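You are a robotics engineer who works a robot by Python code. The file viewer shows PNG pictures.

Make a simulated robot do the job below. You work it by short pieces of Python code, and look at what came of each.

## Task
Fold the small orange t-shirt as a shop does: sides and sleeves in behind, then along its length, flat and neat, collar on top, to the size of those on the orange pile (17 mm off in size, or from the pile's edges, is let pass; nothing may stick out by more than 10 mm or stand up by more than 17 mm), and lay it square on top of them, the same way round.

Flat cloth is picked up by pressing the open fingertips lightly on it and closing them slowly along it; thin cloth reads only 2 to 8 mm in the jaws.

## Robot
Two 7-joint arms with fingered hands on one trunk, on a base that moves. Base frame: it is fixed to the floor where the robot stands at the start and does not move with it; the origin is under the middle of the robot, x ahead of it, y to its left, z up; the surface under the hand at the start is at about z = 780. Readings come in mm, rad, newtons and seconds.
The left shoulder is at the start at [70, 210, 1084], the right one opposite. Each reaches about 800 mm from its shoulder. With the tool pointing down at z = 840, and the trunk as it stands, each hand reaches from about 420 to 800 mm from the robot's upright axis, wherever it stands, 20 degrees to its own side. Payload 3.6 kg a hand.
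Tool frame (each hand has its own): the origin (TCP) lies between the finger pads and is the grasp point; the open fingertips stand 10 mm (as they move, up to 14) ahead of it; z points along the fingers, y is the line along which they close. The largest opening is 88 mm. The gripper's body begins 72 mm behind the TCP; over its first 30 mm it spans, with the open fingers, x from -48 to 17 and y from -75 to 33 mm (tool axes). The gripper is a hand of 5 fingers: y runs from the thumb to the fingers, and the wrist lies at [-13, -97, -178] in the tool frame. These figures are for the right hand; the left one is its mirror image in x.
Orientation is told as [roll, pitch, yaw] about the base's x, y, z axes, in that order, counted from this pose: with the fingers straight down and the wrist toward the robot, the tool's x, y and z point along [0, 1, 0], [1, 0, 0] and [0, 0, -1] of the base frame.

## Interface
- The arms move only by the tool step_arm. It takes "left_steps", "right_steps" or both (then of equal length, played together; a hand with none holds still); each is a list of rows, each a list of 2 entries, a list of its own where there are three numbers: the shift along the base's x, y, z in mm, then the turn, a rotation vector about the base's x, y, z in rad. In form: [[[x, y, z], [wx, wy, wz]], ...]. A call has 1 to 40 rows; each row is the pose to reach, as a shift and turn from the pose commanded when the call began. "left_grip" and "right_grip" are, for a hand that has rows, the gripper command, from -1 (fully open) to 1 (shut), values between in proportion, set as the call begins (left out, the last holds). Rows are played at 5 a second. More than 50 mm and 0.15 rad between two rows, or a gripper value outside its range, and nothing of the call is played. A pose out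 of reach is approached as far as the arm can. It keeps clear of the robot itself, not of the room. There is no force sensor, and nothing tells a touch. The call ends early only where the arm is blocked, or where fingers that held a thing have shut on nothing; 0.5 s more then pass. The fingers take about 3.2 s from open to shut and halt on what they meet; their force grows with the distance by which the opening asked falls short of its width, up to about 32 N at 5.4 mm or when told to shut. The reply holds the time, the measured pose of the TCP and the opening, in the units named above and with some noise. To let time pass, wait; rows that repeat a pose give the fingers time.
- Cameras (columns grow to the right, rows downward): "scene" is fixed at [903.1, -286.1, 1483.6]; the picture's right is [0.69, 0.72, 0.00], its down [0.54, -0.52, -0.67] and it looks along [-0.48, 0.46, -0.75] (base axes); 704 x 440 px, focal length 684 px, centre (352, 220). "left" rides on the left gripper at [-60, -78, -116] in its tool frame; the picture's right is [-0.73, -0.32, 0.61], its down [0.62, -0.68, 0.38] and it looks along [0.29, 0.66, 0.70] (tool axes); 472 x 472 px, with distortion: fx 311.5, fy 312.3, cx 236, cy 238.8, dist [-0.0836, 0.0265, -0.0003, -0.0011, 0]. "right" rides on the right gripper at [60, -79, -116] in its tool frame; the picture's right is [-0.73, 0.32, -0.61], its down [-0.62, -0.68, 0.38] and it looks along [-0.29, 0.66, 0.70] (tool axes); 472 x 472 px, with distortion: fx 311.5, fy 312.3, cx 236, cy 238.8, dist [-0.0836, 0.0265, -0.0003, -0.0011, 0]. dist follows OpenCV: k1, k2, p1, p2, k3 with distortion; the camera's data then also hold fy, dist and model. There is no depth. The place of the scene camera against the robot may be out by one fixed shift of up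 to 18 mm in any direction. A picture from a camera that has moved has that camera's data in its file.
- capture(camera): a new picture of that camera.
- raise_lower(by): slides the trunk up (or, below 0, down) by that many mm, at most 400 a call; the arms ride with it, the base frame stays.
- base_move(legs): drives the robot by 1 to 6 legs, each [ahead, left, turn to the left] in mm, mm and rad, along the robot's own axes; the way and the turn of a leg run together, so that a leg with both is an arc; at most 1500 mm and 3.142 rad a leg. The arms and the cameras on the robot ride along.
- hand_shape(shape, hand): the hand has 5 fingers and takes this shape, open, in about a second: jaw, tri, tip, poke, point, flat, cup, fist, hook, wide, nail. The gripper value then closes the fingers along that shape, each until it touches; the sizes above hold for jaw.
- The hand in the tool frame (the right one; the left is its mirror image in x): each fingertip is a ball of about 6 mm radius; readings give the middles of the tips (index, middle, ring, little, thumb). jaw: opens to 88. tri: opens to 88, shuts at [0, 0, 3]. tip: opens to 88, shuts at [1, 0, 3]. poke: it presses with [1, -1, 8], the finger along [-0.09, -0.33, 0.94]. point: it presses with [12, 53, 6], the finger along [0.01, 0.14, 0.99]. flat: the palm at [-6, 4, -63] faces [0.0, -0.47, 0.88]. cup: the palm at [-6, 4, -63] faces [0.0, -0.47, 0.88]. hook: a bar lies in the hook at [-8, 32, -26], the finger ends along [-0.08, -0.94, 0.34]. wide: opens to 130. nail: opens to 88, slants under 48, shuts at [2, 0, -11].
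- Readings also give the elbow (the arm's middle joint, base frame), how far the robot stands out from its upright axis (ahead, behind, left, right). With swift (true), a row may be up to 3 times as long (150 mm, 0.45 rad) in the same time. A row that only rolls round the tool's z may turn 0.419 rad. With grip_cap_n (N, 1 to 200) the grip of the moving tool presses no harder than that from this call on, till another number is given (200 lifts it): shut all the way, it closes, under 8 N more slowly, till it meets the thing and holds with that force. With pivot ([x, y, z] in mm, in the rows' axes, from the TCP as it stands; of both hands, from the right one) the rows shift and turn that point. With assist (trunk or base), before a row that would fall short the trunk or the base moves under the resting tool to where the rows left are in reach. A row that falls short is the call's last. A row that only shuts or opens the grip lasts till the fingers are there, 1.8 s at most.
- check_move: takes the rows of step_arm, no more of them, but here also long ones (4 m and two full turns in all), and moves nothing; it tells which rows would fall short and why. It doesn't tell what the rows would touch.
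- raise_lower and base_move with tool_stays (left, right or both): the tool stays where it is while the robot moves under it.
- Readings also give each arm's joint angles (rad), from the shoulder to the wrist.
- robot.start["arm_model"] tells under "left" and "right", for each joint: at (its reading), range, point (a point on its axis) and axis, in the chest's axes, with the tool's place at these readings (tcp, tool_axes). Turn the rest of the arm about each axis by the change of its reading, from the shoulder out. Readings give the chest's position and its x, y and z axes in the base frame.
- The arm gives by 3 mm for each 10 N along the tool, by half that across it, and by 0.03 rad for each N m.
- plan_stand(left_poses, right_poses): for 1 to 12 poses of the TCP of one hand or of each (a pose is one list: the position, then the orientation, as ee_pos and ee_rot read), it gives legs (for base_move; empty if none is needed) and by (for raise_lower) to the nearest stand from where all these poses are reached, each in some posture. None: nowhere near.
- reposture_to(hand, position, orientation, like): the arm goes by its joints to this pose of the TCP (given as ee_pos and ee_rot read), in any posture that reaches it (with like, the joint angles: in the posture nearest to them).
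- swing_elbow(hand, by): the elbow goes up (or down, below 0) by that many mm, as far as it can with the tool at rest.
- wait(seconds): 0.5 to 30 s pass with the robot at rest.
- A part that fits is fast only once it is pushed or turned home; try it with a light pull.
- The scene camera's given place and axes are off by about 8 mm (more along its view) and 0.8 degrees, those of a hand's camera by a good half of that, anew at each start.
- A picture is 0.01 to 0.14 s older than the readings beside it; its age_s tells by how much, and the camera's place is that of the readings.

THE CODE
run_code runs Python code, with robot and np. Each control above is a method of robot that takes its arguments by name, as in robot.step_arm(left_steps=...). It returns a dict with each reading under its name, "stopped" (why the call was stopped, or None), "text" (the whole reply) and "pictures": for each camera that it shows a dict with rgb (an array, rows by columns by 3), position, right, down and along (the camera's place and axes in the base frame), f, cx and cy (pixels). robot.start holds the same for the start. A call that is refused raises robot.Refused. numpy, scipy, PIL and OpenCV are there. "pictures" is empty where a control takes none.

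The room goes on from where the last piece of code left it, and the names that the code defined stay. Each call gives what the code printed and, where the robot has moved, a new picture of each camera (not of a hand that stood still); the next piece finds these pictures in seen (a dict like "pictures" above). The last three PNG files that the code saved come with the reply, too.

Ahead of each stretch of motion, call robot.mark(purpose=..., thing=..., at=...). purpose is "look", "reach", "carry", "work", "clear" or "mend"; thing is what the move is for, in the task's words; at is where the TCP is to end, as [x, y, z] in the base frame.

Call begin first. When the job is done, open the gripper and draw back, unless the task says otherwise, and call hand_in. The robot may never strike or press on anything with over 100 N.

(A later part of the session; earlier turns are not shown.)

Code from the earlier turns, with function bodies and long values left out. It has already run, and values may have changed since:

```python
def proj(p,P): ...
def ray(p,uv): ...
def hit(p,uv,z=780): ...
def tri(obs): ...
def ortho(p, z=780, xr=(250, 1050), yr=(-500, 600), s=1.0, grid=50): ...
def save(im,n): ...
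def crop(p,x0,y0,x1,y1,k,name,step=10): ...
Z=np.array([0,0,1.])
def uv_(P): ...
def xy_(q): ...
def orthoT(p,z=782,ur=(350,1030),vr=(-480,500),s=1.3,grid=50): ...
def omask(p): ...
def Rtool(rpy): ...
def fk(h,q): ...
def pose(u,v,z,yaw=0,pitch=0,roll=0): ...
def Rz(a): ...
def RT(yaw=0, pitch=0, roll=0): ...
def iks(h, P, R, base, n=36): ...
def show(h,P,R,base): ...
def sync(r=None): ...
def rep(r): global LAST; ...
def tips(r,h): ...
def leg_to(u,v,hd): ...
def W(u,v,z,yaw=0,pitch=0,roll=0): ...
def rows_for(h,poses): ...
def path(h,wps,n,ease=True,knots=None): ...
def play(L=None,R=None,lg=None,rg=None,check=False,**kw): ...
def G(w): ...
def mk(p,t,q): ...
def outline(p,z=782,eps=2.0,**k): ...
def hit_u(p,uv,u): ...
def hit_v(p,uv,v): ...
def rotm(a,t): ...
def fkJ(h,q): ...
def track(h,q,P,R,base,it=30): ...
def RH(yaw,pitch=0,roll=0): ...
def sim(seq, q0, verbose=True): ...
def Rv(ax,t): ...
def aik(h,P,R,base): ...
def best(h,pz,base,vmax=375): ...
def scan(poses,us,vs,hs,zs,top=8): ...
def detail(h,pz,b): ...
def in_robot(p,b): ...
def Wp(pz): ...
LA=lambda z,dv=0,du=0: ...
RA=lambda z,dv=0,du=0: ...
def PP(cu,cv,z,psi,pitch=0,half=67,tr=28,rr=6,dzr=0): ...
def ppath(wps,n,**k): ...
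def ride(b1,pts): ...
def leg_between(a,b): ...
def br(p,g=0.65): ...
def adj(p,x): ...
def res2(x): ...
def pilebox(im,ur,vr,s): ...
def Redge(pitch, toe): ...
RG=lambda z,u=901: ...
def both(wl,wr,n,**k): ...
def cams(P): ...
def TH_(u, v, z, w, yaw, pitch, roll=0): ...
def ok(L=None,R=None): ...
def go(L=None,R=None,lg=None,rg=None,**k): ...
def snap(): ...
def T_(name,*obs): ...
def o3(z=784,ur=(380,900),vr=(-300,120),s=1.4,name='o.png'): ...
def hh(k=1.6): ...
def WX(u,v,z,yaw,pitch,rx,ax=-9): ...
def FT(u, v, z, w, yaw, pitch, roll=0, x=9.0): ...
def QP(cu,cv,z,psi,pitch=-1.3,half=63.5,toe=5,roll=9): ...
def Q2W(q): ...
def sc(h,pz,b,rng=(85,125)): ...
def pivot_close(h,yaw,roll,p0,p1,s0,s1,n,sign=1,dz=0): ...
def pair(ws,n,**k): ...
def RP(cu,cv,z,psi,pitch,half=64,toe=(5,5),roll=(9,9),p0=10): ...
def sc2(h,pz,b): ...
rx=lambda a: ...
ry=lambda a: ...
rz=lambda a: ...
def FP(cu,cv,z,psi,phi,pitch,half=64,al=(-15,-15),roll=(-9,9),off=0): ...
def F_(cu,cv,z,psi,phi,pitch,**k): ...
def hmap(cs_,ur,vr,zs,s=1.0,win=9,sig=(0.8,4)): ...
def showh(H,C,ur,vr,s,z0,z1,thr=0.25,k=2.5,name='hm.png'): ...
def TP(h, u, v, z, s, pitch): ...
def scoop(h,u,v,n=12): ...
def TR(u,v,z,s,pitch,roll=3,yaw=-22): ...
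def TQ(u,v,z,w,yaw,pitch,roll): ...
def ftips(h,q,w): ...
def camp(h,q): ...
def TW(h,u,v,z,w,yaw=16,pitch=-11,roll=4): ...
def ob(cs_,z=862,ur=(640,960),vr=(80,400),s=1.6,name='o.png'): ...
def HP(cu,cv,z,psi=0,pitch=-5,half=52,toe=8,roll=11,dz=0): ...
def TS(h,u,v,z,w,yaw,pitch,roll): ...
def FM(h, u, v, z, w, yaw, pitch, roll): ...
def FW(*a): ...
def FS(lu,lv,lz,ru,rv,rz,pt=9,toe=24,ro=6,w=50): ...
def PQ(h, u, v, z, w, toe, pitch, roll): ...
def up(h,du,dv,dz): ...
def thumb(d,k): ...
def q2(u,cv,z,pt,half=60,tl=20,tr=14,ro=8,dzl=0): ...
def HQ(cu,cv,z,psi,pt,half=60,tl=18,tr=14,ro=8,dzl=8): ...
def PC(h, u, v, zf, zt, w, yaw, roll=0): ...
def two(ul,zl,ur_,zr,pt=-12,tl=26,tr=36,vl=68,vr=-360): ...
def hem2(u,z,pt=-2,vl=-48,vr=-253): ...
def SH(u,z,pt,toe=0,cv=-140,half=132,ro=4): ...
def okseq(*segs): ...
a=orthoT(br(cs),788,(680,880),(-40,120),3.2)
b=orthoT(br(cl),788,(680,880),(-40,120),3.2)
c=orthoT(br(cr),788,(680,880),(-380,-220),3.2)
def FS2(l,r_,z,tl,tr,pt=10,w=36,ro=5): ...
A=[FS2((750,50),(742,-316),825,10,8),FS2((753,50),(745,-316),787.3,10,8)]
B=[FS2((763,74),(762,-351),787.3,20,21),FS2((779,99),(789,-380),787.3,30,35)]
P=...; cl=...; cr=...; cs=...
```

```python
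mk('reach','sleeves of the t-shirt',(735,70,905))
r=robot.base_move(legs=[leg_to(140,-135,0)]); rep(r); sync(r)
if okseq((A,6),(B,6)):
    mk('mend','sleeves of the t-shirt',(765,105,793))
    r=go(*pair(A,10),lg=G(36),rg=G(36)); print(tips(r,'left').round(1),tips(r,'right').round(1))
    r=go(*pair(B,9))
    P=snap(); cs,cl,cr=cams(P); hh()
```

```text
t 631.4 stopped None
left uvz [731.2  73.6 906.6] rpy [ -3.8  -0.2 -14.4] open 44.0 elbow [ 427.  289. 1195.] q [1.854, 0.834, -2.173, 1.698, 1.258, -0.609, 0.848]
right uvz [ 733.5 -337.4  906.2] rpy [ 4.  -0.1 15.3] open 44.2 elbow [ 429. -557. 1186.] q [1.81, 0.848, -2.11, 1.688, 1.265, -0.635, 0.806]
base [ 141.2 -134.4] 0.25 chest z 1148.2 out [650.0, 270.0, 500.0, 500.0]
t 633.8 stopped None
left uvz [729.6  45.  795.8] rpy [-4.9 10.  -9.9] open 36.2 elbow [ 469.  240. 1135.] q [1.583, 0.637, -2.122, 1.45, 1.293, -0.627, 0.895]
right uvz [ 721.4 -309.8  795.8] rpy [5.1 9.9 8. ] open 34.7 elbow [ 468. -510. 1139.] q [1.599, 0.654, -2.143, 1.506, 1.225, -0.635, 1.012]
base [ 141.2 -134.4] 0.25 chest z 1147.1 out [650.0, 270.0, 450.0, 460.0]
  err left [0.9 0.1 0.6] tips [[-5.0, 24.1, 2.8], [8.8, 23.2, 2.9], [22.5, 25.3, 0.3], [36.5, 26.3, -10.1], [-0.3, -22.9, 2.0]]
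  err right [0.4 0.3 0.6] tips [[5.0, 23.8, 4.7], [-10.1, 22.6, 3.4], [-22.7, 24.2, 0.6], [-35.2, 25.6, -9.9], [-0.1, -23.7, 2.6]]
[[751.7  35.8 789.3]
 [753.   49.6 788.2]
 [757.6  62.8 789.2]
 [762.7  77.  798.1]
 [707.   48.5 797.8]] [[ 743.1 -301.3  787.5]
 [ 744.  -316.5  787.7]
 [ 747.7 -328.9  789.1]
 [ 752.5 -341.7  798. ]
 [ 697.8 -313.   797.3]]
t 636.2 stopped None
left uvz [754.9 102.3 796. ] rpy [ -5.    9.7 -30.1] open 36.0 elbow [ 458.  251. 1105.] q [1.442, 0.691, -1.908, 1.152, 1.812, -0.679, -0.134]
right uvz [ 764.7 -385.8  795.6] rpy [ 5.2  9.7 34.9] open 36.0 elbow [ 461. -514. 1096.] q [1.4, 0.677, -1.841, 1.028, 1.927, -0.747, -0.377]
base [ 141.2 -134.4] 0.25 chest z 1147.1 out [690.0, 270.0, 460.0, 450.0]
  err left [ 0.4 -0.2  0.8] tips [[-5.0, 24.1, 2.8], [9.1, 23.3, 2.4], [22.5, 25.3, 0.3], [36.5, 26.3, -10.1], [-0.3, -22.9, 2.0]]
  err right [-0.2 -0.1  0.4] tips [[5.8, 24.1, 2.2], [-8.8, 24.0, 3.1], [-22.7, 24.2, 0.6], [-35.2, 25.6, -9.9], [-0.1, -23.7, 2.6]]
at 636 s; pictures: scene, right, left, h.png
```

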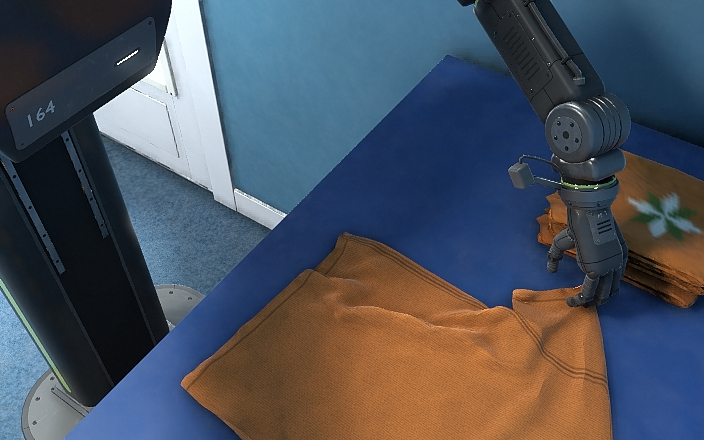

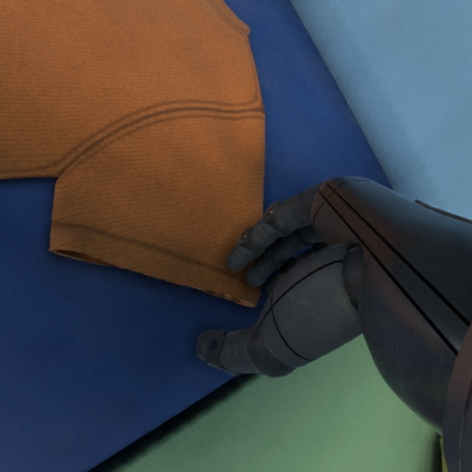

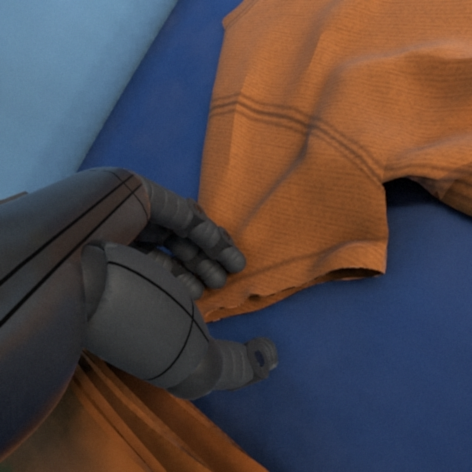

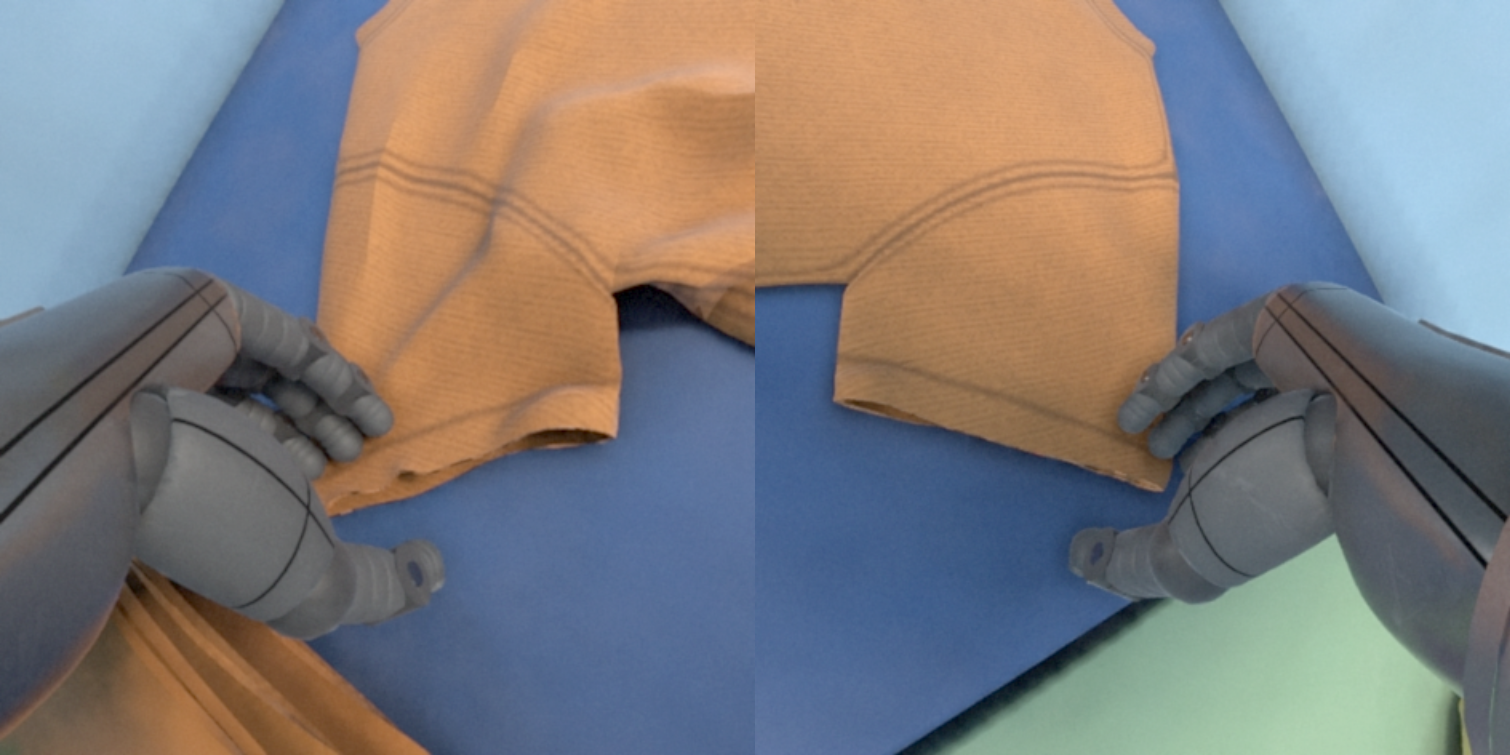

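```python
mk('mend','sides of the t-shirt',(530,30,880))
r=go(*pair([FS2((772,96),(783,-378),835,28,33),FS2((660,60),(660,-330),885,18,22),FS2((545,30),(545,-285),885,12,14)],14))
P=snap(); cs,cl,cr=cams(P); ob([cs,cl,cr],786,(420,940),(-440,140),1.0)
```

```text
t 639.7 stopped None
left uvz [521.1  25.7 893. ] rpy [ -5.1   9.9 -11.9] open 36.4 elbow [ 377.  332. 1175.] q [1.817, 1.061, -2.112, 2.44, 0.927, -1.049, 1.391]
right uvz [ 520.9 -281.5  892.3] rpy [ 5.1 10.2 13.9] open 36.0 elbow [ 390. -593. 1175.] q [1.801, 1.025, -2.094, 2.435, 0.934, -1.051, 1.391]
base [ 141.2 -134.4] 0.25 chest z 1147.4 out [440.0, 270.0, 540.0, 530.0]
  err left [ 0.5 -0.1  0.1] tips [[-5.0, 24.1, 2.8], [9.1, 23.3, 2.4], [22.5, 25.3, 0.3], [36.5, 26.3, -10.1], [-0.3, -22.9, 2.0]]
  err right [ 0.4  0.1 -0.6] tips [[5.8, 24.1, 2.2], [-8.8, 24.0, 3.1], [-22.7, 24.2, 0.6], [-35.2, 25.6, -9.9], [-0.1, -23.7, 2.6]]
at 640 s; pictures: scene, right, left, o.png
```

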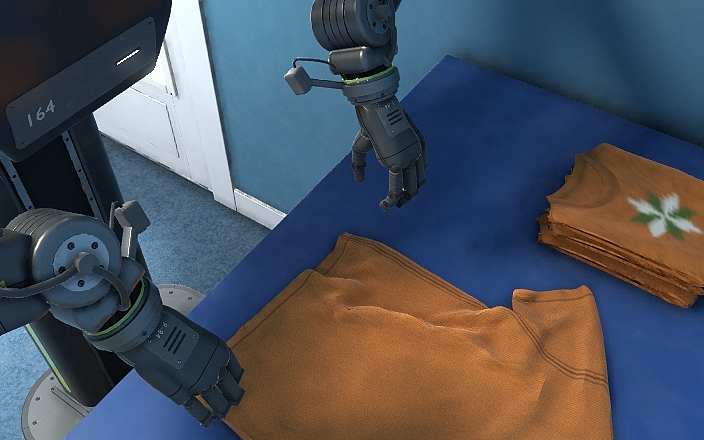

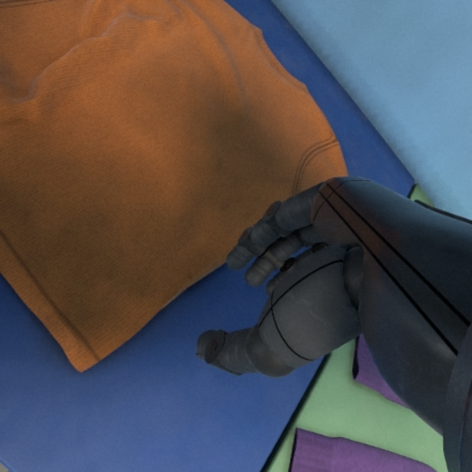

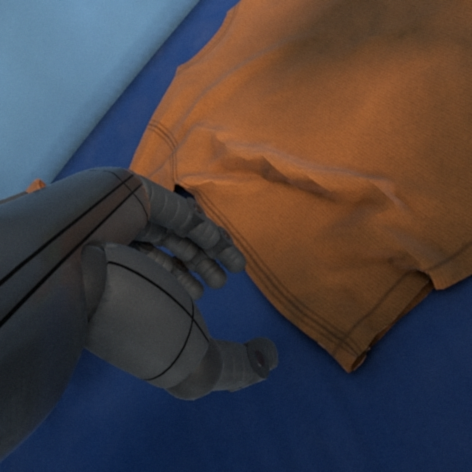

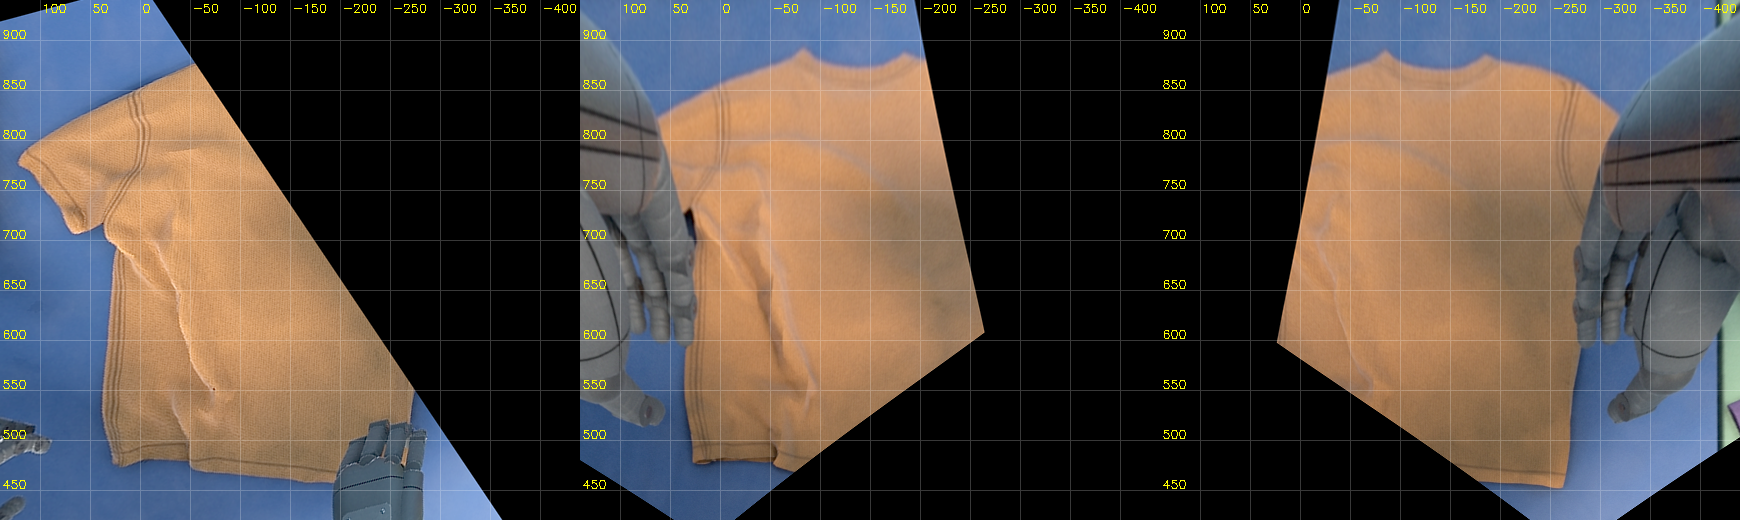

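```python
def PP(l,r_,z,yl,yr,w=80): return [PC('left',l[0],l[1],z,z-1,w,yl,-5),PC('right',r_[0],r_[1],z,z-1,w,yr,5)]
A=[PP((562,2),(545,-243),835,-3,-4),PP((562,2),(545,-243),787.5,-3,-4)]
B=[PP((538,4),(542,-275),787.5,0,1)]
if okseq((A,6),(B,6)):
    mk('mend','sides of the t-shirt',(538,4,791))
    r=go(*pair(A,10),lg=G(80),rg=G(80)); print(tips(r,'left').round(1),tips(r,'right').round(1))
    r=go(*pair(B,7))
    P=snap(); cs,cl,cr=cams(P); ob([cs,cl,cr],786,(420,940),(-440,140),1.0)
```

```text
t 642.1 stopped None
left uvz [562.2   1.8 791.4] rpy [-5.1 -0.9 -3. ] open 80.2 elbow [ 427.  290. 1106.] q [1.452, 0.843, -2.143, 2.231, 0.312, -1.096, 1.854]
right uvz [ 544.9 -242.8  791. ] rpy [ 4.9 -0.9 -4. ] open 78.5 elbow [ 452. -525. 1096.] q [1.422, 0.714, -2.138, 2.267, 0.33, -1.309, 2.04]
base [ 141.2 -134.4] 0.25 chest z 1148.1 out [490.0, 270.0, 500.0, 470.0]
  err left [ 0.2 -0.5  1.7] tips [[-5.0, 44.9, 1.9], [8.5, 46.7, 3.2], [22.6, 47.8, 0.2], [34.5, 43.9, -14.2], [0.0, -47.5, 1.7]]
  err right [-0.1  0.4  1.3] tips [[5.3, 45.7, 3.3], [-8.9, 46.3, 2.8], [-22.8, 46.1, 0.7], [-35.5, 44.8, -15.1], [0.1, -46.8, 2.0]]
[[606.8  -5.7 790.7]
 [609.3   7.5 788.2]
 [611.1  21.7 790. ]
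 [607.7  35.1 803.2]
 [514.8   4.1 788.9]] [[ 590.9 -240.5  788.9]
 [ 590.5 -254.7  788.2]
 [ 589.3 -268.7  789.1]
 [ 586.8 -282.5  803.7]
 [ 498.2 -239.3  788.3]]
t 644.5 stopped None
left uvz [539.3   3.7 791.6] rpy [-4.9 -0.7 -0.2] open 80.6 elbow [ 421.  293. 1098.] q [1.41, 0.857, -2.136, 2.306, 0.274, -1.201, 1.908]
right uvz [ 542.7 -273.9  791.4] rpy [ 5.2 -1.   1.1] open 75.5 elbow [ 424. -561. 1106.] q [1.456, 0.862, -2.189, 2.3, 0.262, -1.161, 1.929]
base [ 141.2 -134.4] 0.25 chest z 1147.9 out [470.0, 270.0, 500.0, 500.0]
  err left [ 1.3 -0.5  1.9] tips [[-5.0, 44.9, 1.9], [8.5, 46.7, 3.2], [22.6, 47.8, 0.2], [36.0, 43.1, -13.8], [-0.3, -45.7, 1.5]]
  err right [0.7 1.3 1.7] tips [[5.3, 45.7, 3.3], [-8.8, 44.4, 3.6], [-23.7, 47.3, 0.7], [-35.5, 44.8, -15.1], [-0.5, -43.4, 2.8]]
at 644 s; pictures: scene, right, left, o.png
```

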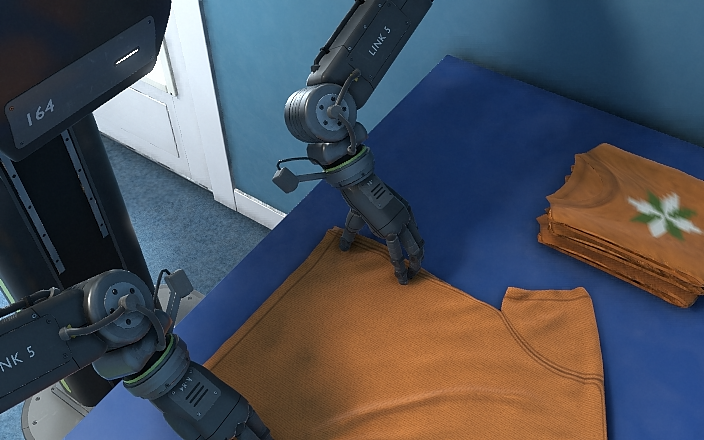

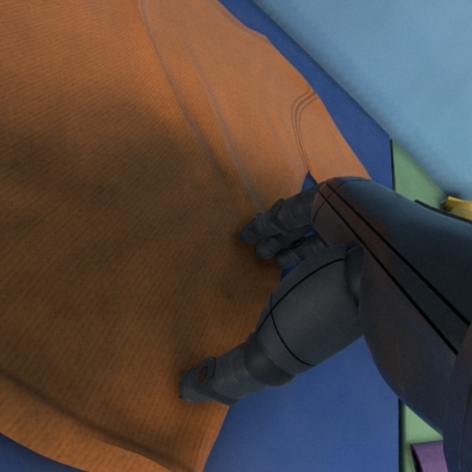

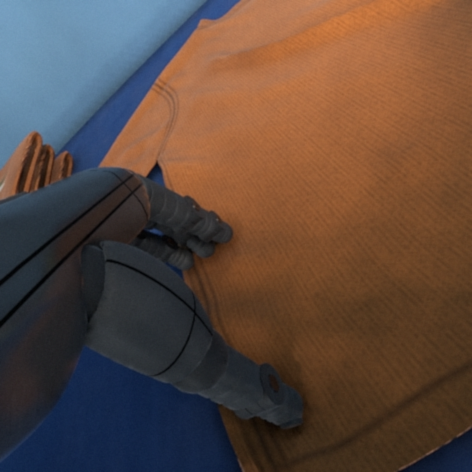

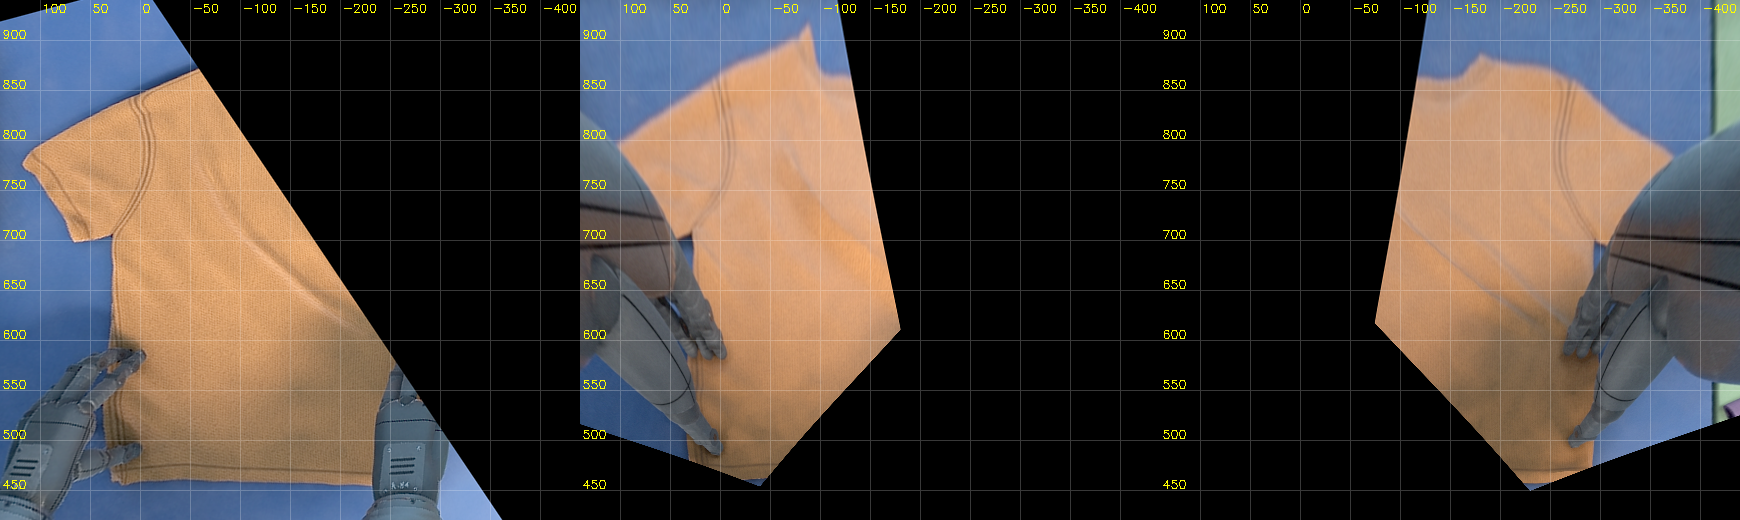

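```python
mk('reach','right side of the t-shirt',(610,-345,905))
L=path('left',[W(540,2,830,-4,2,-5),W(520,-50,900,-35,3,-4)],10)
R=path('right',[W(546,-278,830,5,2,5),W(610,-345,905,35,0,4)],10)
r=go(L,R,lg=G(60),rg=G(60))
P=snap(); cs,cl,cr=cams(P); ob([cs,cl,cr],784,(420,940),(-440,140),1.15)
```

```text
t 645.7 stopped stopped in row 4 (right hand): the held thing left the tool; the commanded pose is now the measured one
left uvz [539.8  -0.4 841.8] rpy [-4.7  2.2 -8. ] open 58.3 elbow [ 415.  305. 1140.] q [1.606, 0.911, -2.136, 2.377, 0.511, -1.096, 1.709]
right uvz [ 551.  -281.9  846.7] rpy [4.9 1.5 9.6] open 58.0 elbow [ 402. -585. 1145.] q [1.637, 0.981, -2.147, 2.36, 0.527, -1.021, 1.623]
base [ 141.2 -134.4] 0.25 chest z 1148.6 out [470.0, 270.0, 510.0, 520.0]
  err left [ 19.8  49.6 -58.2] tips [[-6.2, 34.6, 4.8], [8.9, 35.2, 3.9], [22.9, 37.5, -0.3], [36.0, 39.0, -11.1], [0.6, -36.2, 1.9]]
  err right [-59.   63.1 -58.3] tips [[5.1, 35.3, 3.8], [-8.8, 36.3, 3.0], [-23.2, 36.3, 0.3], [-35.9, 38.6, -11.4], [-0.4, -35.5, 3.7]]
SHORT time: 645.7
left_ee_pos: [527.5, 114.6, 841.8]
left_ee_rot: [-0.082, 0.038, 0.075]
left_opening: 58.3
left_shape: jaw
left_fingertips: [[-6.2, 34.6, 4.8], [8.9, 35.2, 3.9], [22.9, 37.5, -0.3], [36.0, 39.0, -11.1], [0.6, -36.2, 1.9]]
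left_joint angles: [1.606, 0.911, -2.136, 2.377, 0.511, -1.096, 1.7
at 646 s; pictures: scene, right, left
```

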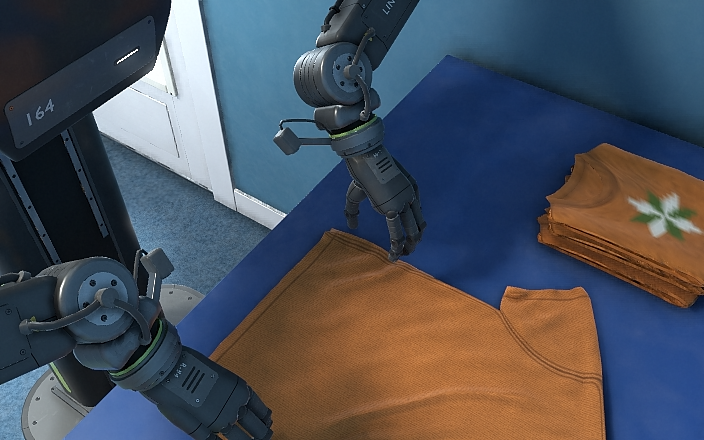

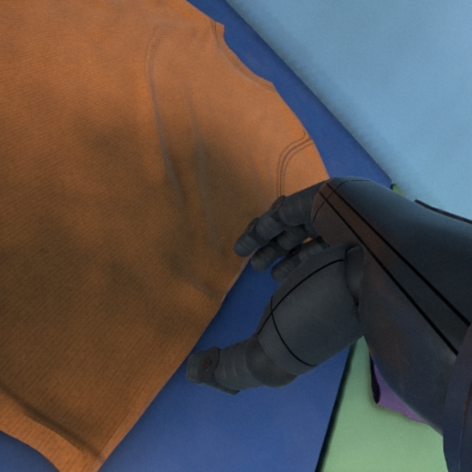

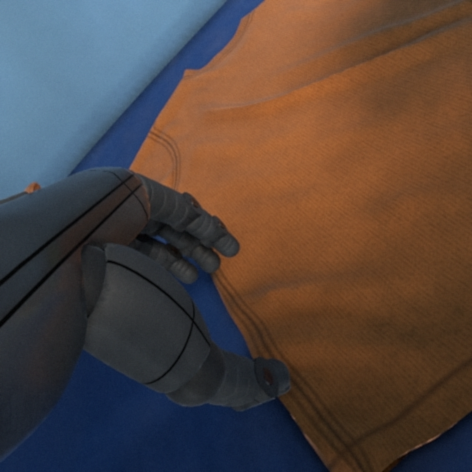

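```python
L=path('left',[W(520,-50,900,-35,3,-4)],7)
R=path('right',[W(610,-345,905,35,0,4)],7)
r=go(L,R,lg=G(36),rg=G(36))
P=snap(); cs,cl,cr=cams(P); ob([cs,cl,cr],784,(420,940),(-440,140),1.15)
```

```text
t 648.3 stopped None
left uvz [520.3 -50.2 899.7] rpy [ -4.1   2.9 -35. ] open 36.0 elbow [ 425.  291. 1189.] q [1.826, 0.85, -2.122, 2.417, 0.829, -0.869, 1.269]
right uvz [ 610.1 -345.7  904.8] rpy [ 3.9 -0.2 35.1] open 35.9 elbow [ 346. -619. 1174.] q [1.878, 1.185, -2.157, 2.101, 1.312, -0.62, 0.433]
base [ 141.2 -134.4] 0.25 chest z 1148.1 out [530.0, 270.0, 500.0, 560.0]
  err left [ 0.3 -0.2 -0.3] tips [[-4.2, 23.2, 3.6], [8.4, 24.2, 2.3], [22.8, 24.7, -0.1], [35.6, 26.4, -9.7], [0.1, -24.2, 2.3]]
  err right [ 0.1 -0.7 -0.2] tips [[5.6, 23.3, 2.8], [-9.4, 24.5, 2.3], [-22.0, 24.2, -0.3], [-36.3, 26.4, -10.0], [-0.2, -24.8, 1.5]]
at 648 s; pictures: scene, right, left
```

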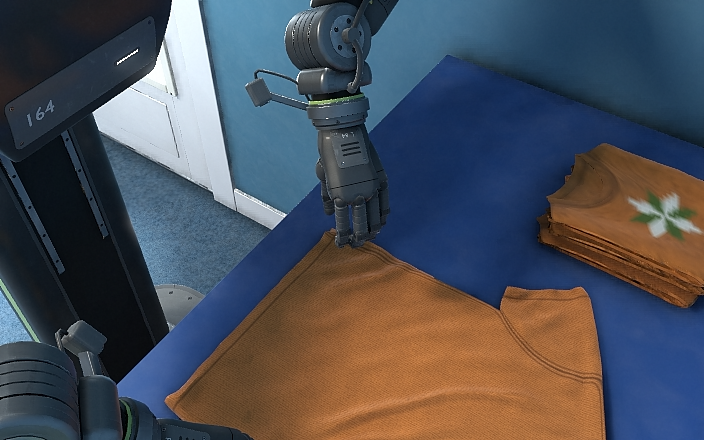

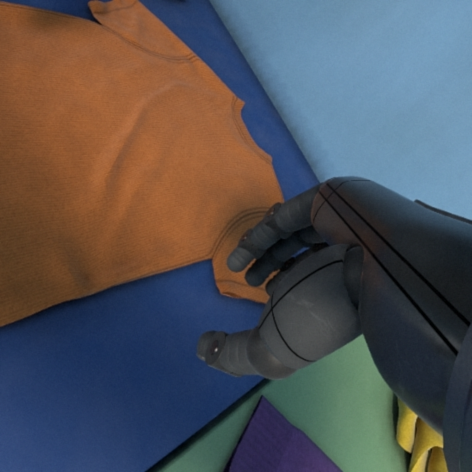

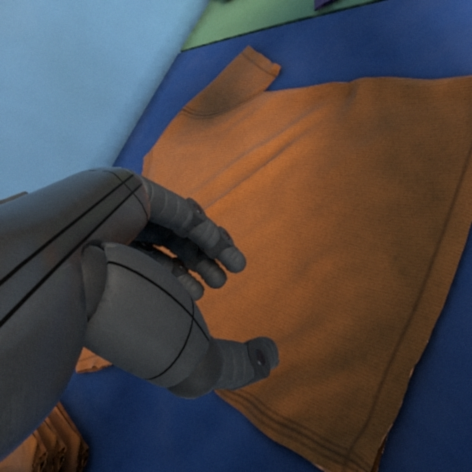

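```python
ob([cs,cl,cr],785,(420,920),(-420,140),1.15,name='o2.png')
T_('R armpit',(cl,(266,91)),(cr,(212,259)))
T_('R cuff low',(cl,(280,66)),(cr,(220,294)))
T_('L armpit',(cs,(500,310)),(cr,(101,25)))
T_('L tip',(cr,(244,102)),(cs,(605,440)))
f=lambda c,p,z=785: uv_(hit(c,np.array([p],float),z)).round(0)[0][:2]
print('Rcuff top',f(cl,(248,45)),'tips',f(cr,(244,102),788),f(cr,(272,157),788),'Rsh',f(cl,(181,110),786))
print('right edge',[f(cr,p) for p in [(0,327),(50,309),(100,292),(150,276)]],[f(cl,p) for p in [(310,86),(355,80),(420,79),(470,77)]])
print('scene',[f(cs,p) for p in [(332,229),(166,402),(380,249),(440,279),(500,310),(508,287),(585,287),(603,379)]])
```

```text
R armpit [ 703.6 -297.6  781.9] [[-0.7, -0.2], [-0.7, 0.5]]
R cuff low [ 693.6 -332.6  786. ] [[1.1, 0.2], [1.2, -1.0]]
L armpit [704.8  31.  783.2] [[-0.1, -0.5], [0.3, 0.4]]
L tip [872.3 -81.3 801.9] [[-2.3, -7.4], [-1.4, 10.9]]
Rcuff top [ 781. -389.] tips [889. -81.] [ 881. -184.] Rsh [ 855. -271.]
right edge [array([ 523., -296.]), array([ 554., -295.]), array([ 590., -294.]), array([ 634., -295.])] [array([ 637., -296.]), array([ 585., -299.]), array([ 522., -294.]), array([ 483., -293.])]
scene [array([459.,  22.]), array([ 453., -288.]), array([532.,  29.]), array([622.,  30.]), array([705.,  29.]), array([699.,  66.]), array([779., 120.]), array([843.,   9.])]
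at 648 s; pictures: o2.png
```

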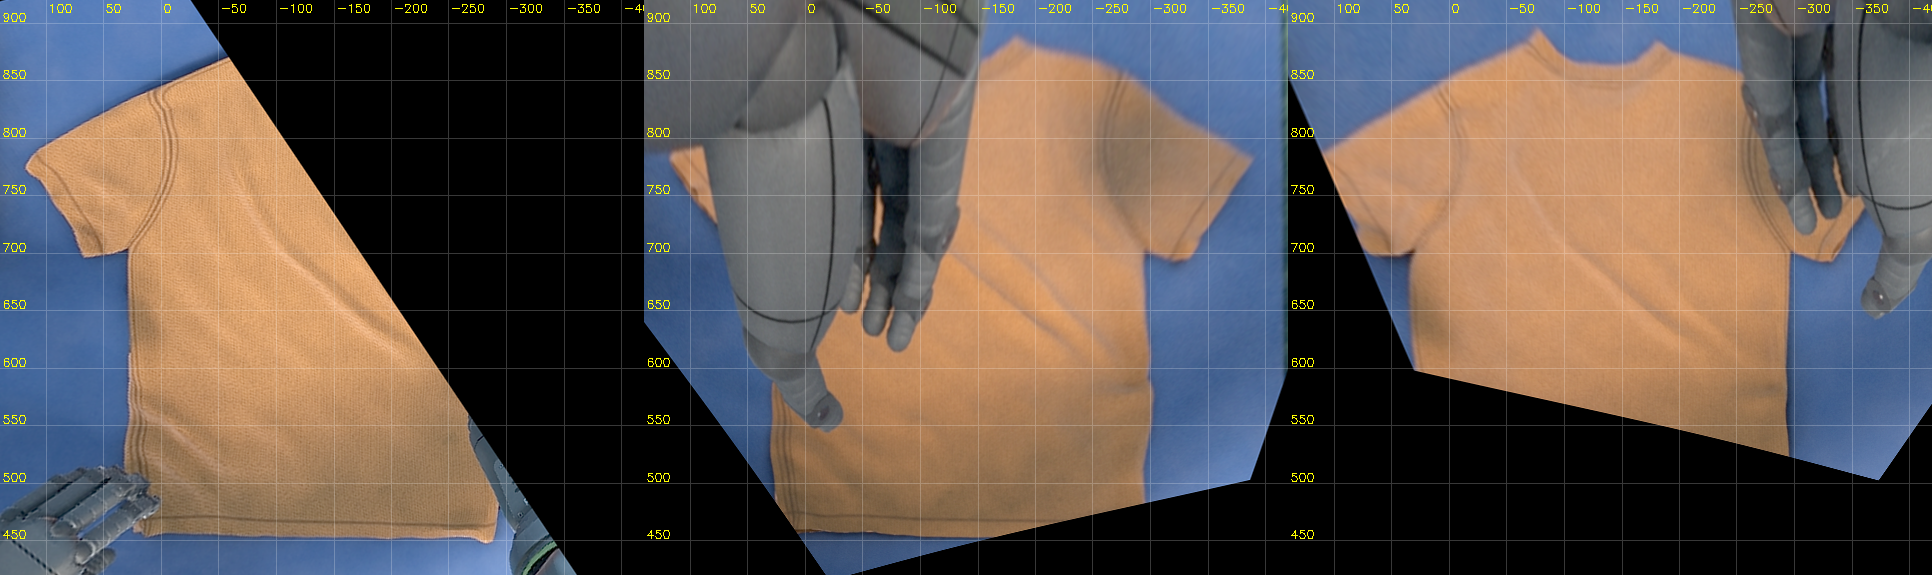

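```python
def unit(a): return np.array([np.cos(np.radians(a)),np.sin(np.radians(a))])
def PE(h,inner,yaw,w,zf,zt,own,ro=4):   # pose from the inner digit's spot; own: fingers are inner
    m=np.array(inner)+(-1 if own else 1)*unit(yaw)*(w/2+6.2)
    return PC(h,m[0],m[1],zf,zt,w,yaw,ro if h=='right' else -ro)
def arc(p0,v1,z1,hmax,y0,y1,pt1,ro,u1=None,n=6,pt0=0):
    out=[]
    for k in range(1,n+1):
        t=k/n; a=np.pi*t; s=(1-np.cos(a))/2
        u=p0[0] if u1 is None else p0[0]+(u1-p0[0])*s
        out.append(W(u,p0[1]+(v1-p0[1])*s,p0[2]+(z1-p0[2])*s+hmax*np.sin(a),y0+(y1-y0)*s,pt0+(pt1-pt0)*s,ro))
    return out
pr=PE('right',(765,-328),70,28,787.5,786.8,True); pl=PE('left',(494,-259),-85,34,786.5,787.5,False)
b=(141,-134,0,1148)
for yl in (-85,):
  for y1,pt in [(100,20),(90,20),(100,10),(90,10),(80,15)]:
    aL=arc((494,-264,790),-184,812,30,-85,-85,-20,-4); aR=arc((763,-333,790),-118,812,85,70,y1,pt,4)
    print(y1,pt,okseq(([[(pl[0]+Z*50,pl[1]),(pr[0]+Z*50,pr[1])],[pl,pr]],12),(list(zip(aL,aR)),14)))
```

```text
right hand would fall short: row 22, 23, 24, 25, 26 (row 22: joint 6 at its end (1 is at the shoulder); short by 4.0 mm and 0.017 rad; no clear posture reaches the last pose from here; it does with the base 100.0 mm ahead and 0.0 to the left; it does with the tool turned by [0.192, -0.454, 0.175] rad about the base axes; with assist the robot looks for a place from which the rows are in reach)
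left fingertips at the last pose, as now bent (base frame): [[525.0, -99.0, 817.0], [538.0, -95.0, 816.0], [551.0, -90.0, 818.0], [564.0, -85.0, 827.0], [516.0, -54.0, 801.0]]
right fingertips at the last pose, as now bent (base frame): [[758.0, 66.0, 801.0], [771.0, 71.0, 800.0], [783.0, 78.0, 801.0], [795.0, 86.0, 810.0], [780.0, 25.0, 818.0]]
100 20 False
right hand would fall short: row 23, 24, 25, 26 (row 23: the arm is stretched; short by 11.0 mm and 0.017 rad; no clear posture reaches the last pose from here; it does with the base 100.0 mm ahead and 0.0 to the left; it does with the tool turned by [0.436, -0.262, 0.105] rad about the base axes; with assist the robot looks for a place from which the rows are in reach)
left fingertips at the last pose, as now bent (base frame): [[525.0, -99.0, 817.0], [538.0, -95.0, 816.0], [551.0, -90.0, 818.0], [564.0, -85.0, 827.0], [516.0, -54.0, 801.0]]
right fingertips at the last pose, as now bent (base frame): [[761.0, 68.0, 801.0], [775.0, 70.0, 800.0], [789.0, 75.0, 801.0], [801.0, 82.0, 810.0], [776.0, 24.0, 818.0]]
90 20 False
right hand would fall short: row 23, 24, 25, 26 (row 23: the arm is stretched; short by 22.0 mm and 0.035 rad; no clear posture reaches the last pose from here; it does with the base 100.0 mm ahead and 0.0 to the left; it does with the tool turned by [0.192, -0.471, 0.087] rad about the base axes; with assist the robot looks for a place from which the rows are in reach)
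left fingertips at the last pose, as now bent (base frame): [[525.0, -99.0, 817.0], [538.0, -95.0, 816.0], [551.0, -90.0, 818.0], [564.0, -85.0, 827.0], [516.0, -54.0, 801.0]]
right fingertips at the last pose, as now bent (base frame): [[757.0, 67.0, 805.0], [770.0, 72.0, 804.0], [783.0, 79.0, 806.0], [795.0, 86.0, 814.0], [780.0, 24.0, 814.0]]
100 10 False
right hand would fall short: row 24, 25, 26 (row 24: the arm is stretched; short by 15.0 mm and 0.017 rad; the last pose is in reach with the trunk moved by -100.0 mm; with assist the robot looks for a place from which the rows are in reach)
left fingertips at the last pose, as now bent (base frame): [[525.0, -99.0, 817.0], [538.0, -95.0, 816.0], [551.0, -90.0, 818.0], [564.0, -85.0, 827.0], [516.0, -54.0, 801.0]]
right fingertips at the last pose, as now bent (base frame): [[761.0, 69.0, 805.0], [775.0, 72.0, 804.0], [788.0, 76.0, 806.0], [801.0, 82.0, 814.0], [776.0, 23.0, 814.0]]
90 10 False
right hand would fall short: row 25, 26 (row 25: the arm is stretched; short by 17.0 mm and 0.017 rad; the last pose is in reach with the trunk moved by -50.0 mm; with assist the robot looks for a place from which the rows are in reach)
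left fingertips at the last pose, as now bent (base frame): [[525.0, -99.0, 817.0], [538.0, -95.0, 816.0], [551.0, -90.0, 818.0], [564.0, -85.0, 827.0], [516.0, -54.0, 801.0]]
right fingertips at the last pose, as now bent (base frame): [[765.0, 70.0, 803.0], [779.0, 70.0, 802.0], [793.0, 72.0, 804.0], [806.0, 76.0, 812.0], [772.0, 23.0, 816.0]]
80 15 False
at 648 s; pictures: scene
```

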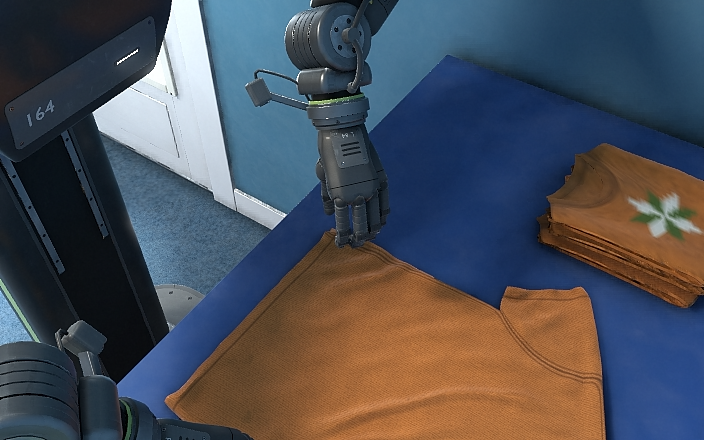

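```python
def arc(p0,v1,z1,hmax,y0,y1,pt1,ro0,ro1=None,u1=None,n=6,pt0=0):
    out=[]; ro1=ro0 if ro1 is None else ro1
    for k in range(1,n+1):
        t=k/n; a=np.pi*t; s=(1-np.cos(a))/2
        u=p0[0] if u1 is None else p0[0]+(u1-p0[0])*s
        out.append(W(u,p0[1]+(v1-p0[1])*s,p0[2]+(z1-p0[2])*s+hmax*np.sin(a),y0+(y1-y0)*s,pt0+(pt1-pt0)*s,ro0+(ro1-ro0)*s))
    return out
import io,contextlib
def q(f,*a):
    s=io.StringIO()
    with contextlib.redirect_stdout(s): o=f(*a)
    return o,s.getvalue()[:130].replace('\n',' ')
for y1,pt,ro in [(100,20,-25),(95,20,-18),(90,20,-12),(90,25,-20),(85,20,-15)]:
    aL=arc((494,-264,790),-184,812,30,-85,-85,-20,-4); aR=arc((763,-333,790),-118,812,85,70,y1,pt,4,ro)
    print(y1,pt,ro,q(okseq,([[(pl[0]+Z*50,pl[1]),(pr[0]+Z*50,pr[1])],[pl,pr]],12),(list(zip(aL,aR)),14)))
```

```text
100 20 -25 (True, '')
95 20 -18 (True, '')
90 20 -12 (True, '')
90 25 -20 (True, '')
85 20 -15 (True, '')
at 648 s; pictures: scene
```

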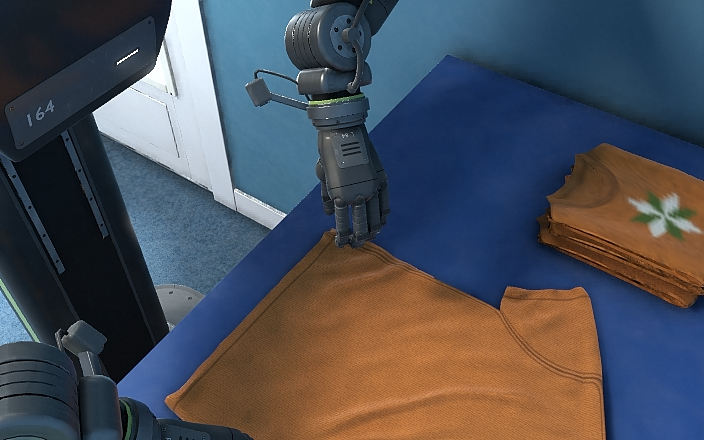

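```python
mk('reach','right side of the t-shirt',(758,-347,790))
L=path('left',[W(500,-200,885,-70,0,-4),(pl[0]+Z*35,pl[1]),pl],15)
R=path('right',[W(715,-350,880,60,0,4),(pr[0]+Z*35,pr[1]),pr],15)
r=go(L,R,lg=G(34),rg=G(28)); print(tips(r,'left').round(1),tips(r,'right').round(1))
def slide(h,d,n=8,m=5): return [up(h,d[0]*min(1,(i+1)/m),d[1]*min(1,(i+1)/m),0) for i in range(n)]
r=go(slide('left',-unit(-85)*13),slide('right',unit(70)*11),lg=1,rg=1)
mk('work','right side of the t-shirt',(763,-118,812))
r=go(path('left',[up('left',0,9,22)],4),path('right',[up('right',0,14,42)],4))
P=snap(); cs,cl,cr=cams(P); hh()
```

```text
t 651.9 stopped None
left uvz [ 496.6 -283.2  790.9] rpy [ -4.2   1.2 -85. ] open 35.2 elbow [ 512.   74. 1102.] q [1.463, 0.073, -2.037, 1.695, 1.257, -0.494, 0.323]
right uvz [ 758.6 -347.5  791.2] rpy [ 4.1 -1.2 70.1] open 28.2 elbow [ 474. -482. 1071.] q [1.302, 0.559, -1.723, 0.771, 2.34, -0.988, -1.321]
base [ 141.2 -134.4] 0.25 chest z 1148.4 out [680.0, 270.0, 280.0, 410.0]
  err left [ 0.4 -1.   1.2] tips [[-4.8, 23.9, 2.9], [9.3, 23.1, 3.5], [22.8, 24.7, -0.1], [35.9, 24.6, -10.7], [0.1, -24.2, 2.3]]
  err right [ 0.3 -0.4  1.4] tips [[4.7, 20.2, 2.5], [-9.2, 19.1, 2.9], [-23.3, 20.9, -0.3], [-35.9, 22.7, -10.2], [0.5, -21.2, 2.0]]
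[[ 493.7 -307.4  787.9]
 [ 507.6 -305.3  786.2]
 [ 521.4 -305.8  788.8]
 [ 535.2 -304.7  798.4]
 [ 494.4 -259.   789.1]] [[ 760.9 -326.8  789.5]
 [ 773.5 -332.5  788. ]
 [ 787.6 -335.7  790.3]
 [ 800.6 -338.7  799.3]
 [ 750.8 -367.1  788.8]]
t 654.1 stopped None
left uvz [ 495.4 -270.8  791.5] rpy [ -4.2   1.3 -85. ] open 0.0 elbow [ 513.   86. 1104.] q [1.468, 0.11, -2.042, 1.733, 1.243, -0.496, 0.326]
right uvz [ 762.3 -338.   791.2] rpy [ 4.1 -1.1 70. ] open 0.0 elbow [ 478. -474. 1070.] q [1.3, 0.529, -1.717, 0.745, 2.334, -0.988, -1.311]
base [ 141.2 -134.5] 0.25 chest z 1148.2 out [680.0, 270.0, 280.0, 400.0]
  err left [ 0.3 -1.6  1.8] tips [[-4.8, 3.2, 3.8], [9.1, 2.6, 4.4], [23.0, -1.7, 0.7], [35.1, 0.1, -10.8], [0.1, -10.3, 2.7]]
  err right [ 0.3 -1.3  1.4] tips [[4.9, 2.8, 3.7], [-8.5, 1.5, 2.0], [-23.3, -2.5, 0.4], [-36.6, -0.4, -10.1], [0.1, -8.8, 3.0]]
t 656.1 stopped None
left uvz [ 496.3 -261.1  810.7] rpy [ -4.3   1.4 -84.9] open 0.0 elbow [ 514.   98. 1118.] q [1.513, 0.154, -2.023, 1.798, 1.262, -0.518, 0.332]
right uvz [ 762.7 -322.8  831.3] rpy [ 4.2 -1.1 70.1] open 0.0 elbow [ 476. -488. 1093.] q [1.382, 0.581, -1.724, 0.902, 2.278, -0.976, -1.171]
base [ 141.2 -134.4] 0.25 chest z 1148.2 out [680.0, 270.0, 290.0, 420.0]
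  err left [ 1.2 -0.9 -1. ] tips [[-5.3, 4.2, 4.5], [11.3, 0.5, 2.0], [23.0, -1.7, 0.7], [35.1, 0.1, -10.8], [0.6, -5.4, 1.7]]
  err right [ 0.7 -0.  -0.5] tips [[6.5, 3.0, 3.9], [-8.7, 2.1, 3.3], [-23.3, -2.5, 0.4], [-36.6, -0.4, -10.1], [0.3, -1.9, 0.7]]
at 656 s; pictures: scene, right, left, h.png
```

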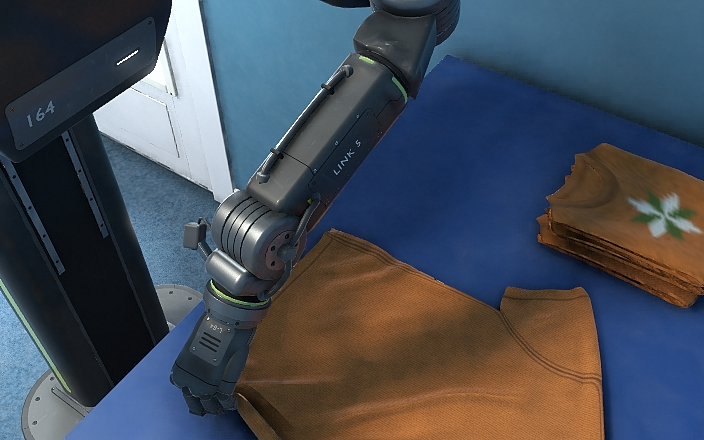

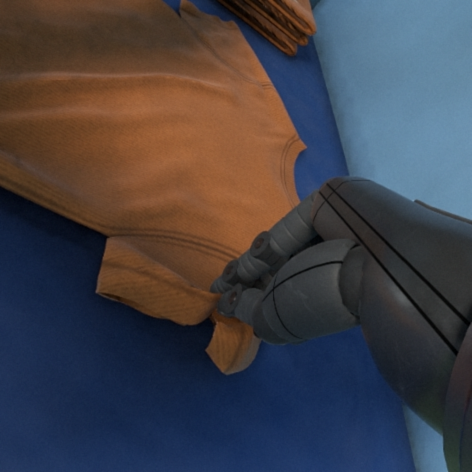

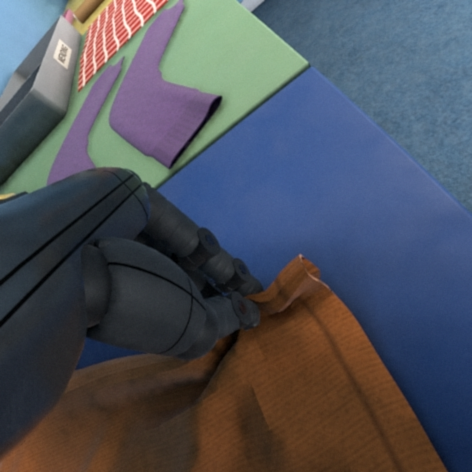

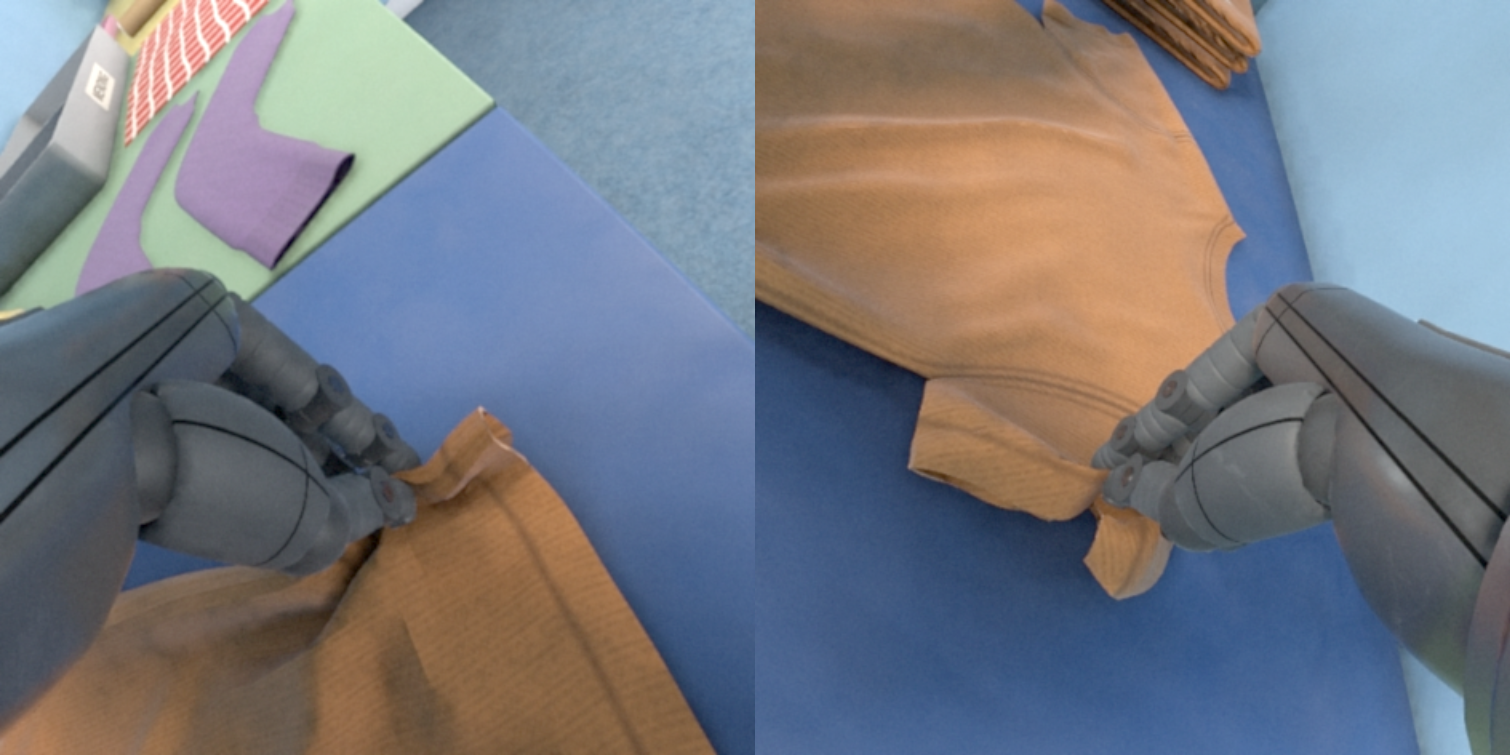

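```python
L=path('left',[W(496,-243,828,-85,-5,-4),W(496,-216,834,-85,-13,-4),W(496,-190,822,-85,-20,-4)],14,knots=[0,.3,.62,1])
R=path('right',[W(763,-280,872,76,5,0),W(763,-205,882,86,13,-9),W(763,-135,842,95,20,-17)],14,knots=[0,.3,.62,1])
r=go(L,R)
P=snap(); cs,cl,cr=cams(P); hh(); ob([cs,cl,cr],788,(420,920),(-340,60),1.3)
```

```text
t 660.1 stopped None
left uvz [ 496.8 -190.   821.6] rpy [ -4.2 -19.9 -84.9] open 0.0 elbow [ 476.  219. 1095.] q [1.431, 0.559, -2.075, 2.002, 1.094, -0.115, 0.176]
right uvz [ 763.7 -134.8  841.8] rpy [-17.2  19.9  94.8] open 0.0 elbow [ 517. -355. 1137.] q [1.576, 0.124, -2.011, 1.004, 1.908, -0.813, -1.012]
base [ 141.2 -134.4] 0.25 chest z 1147.3 out [660.0, 270.0, 420.0, 300.0]
  err left [ 0.8 -0.  -0.4] tips [[-6.0, 3.2, 4.1], [9.1, 3.8, 5.4], [23.0, -1.7, 0.7], [35.1, 0.1, -10.8], [2.1, 0.5, -0.2]]
  err right [ 0.7  0.2 -0.2] tips [[6.5, 3.0, 3.9], [-9.7, 2.3, 2.8], [-23.3, -2.5, 0.4], [-36.6, -0.4, -10.1], [-1.2, -0.3, 0.0]]
at 660 s; pictures: scene, right, left, h.png, o.png
```

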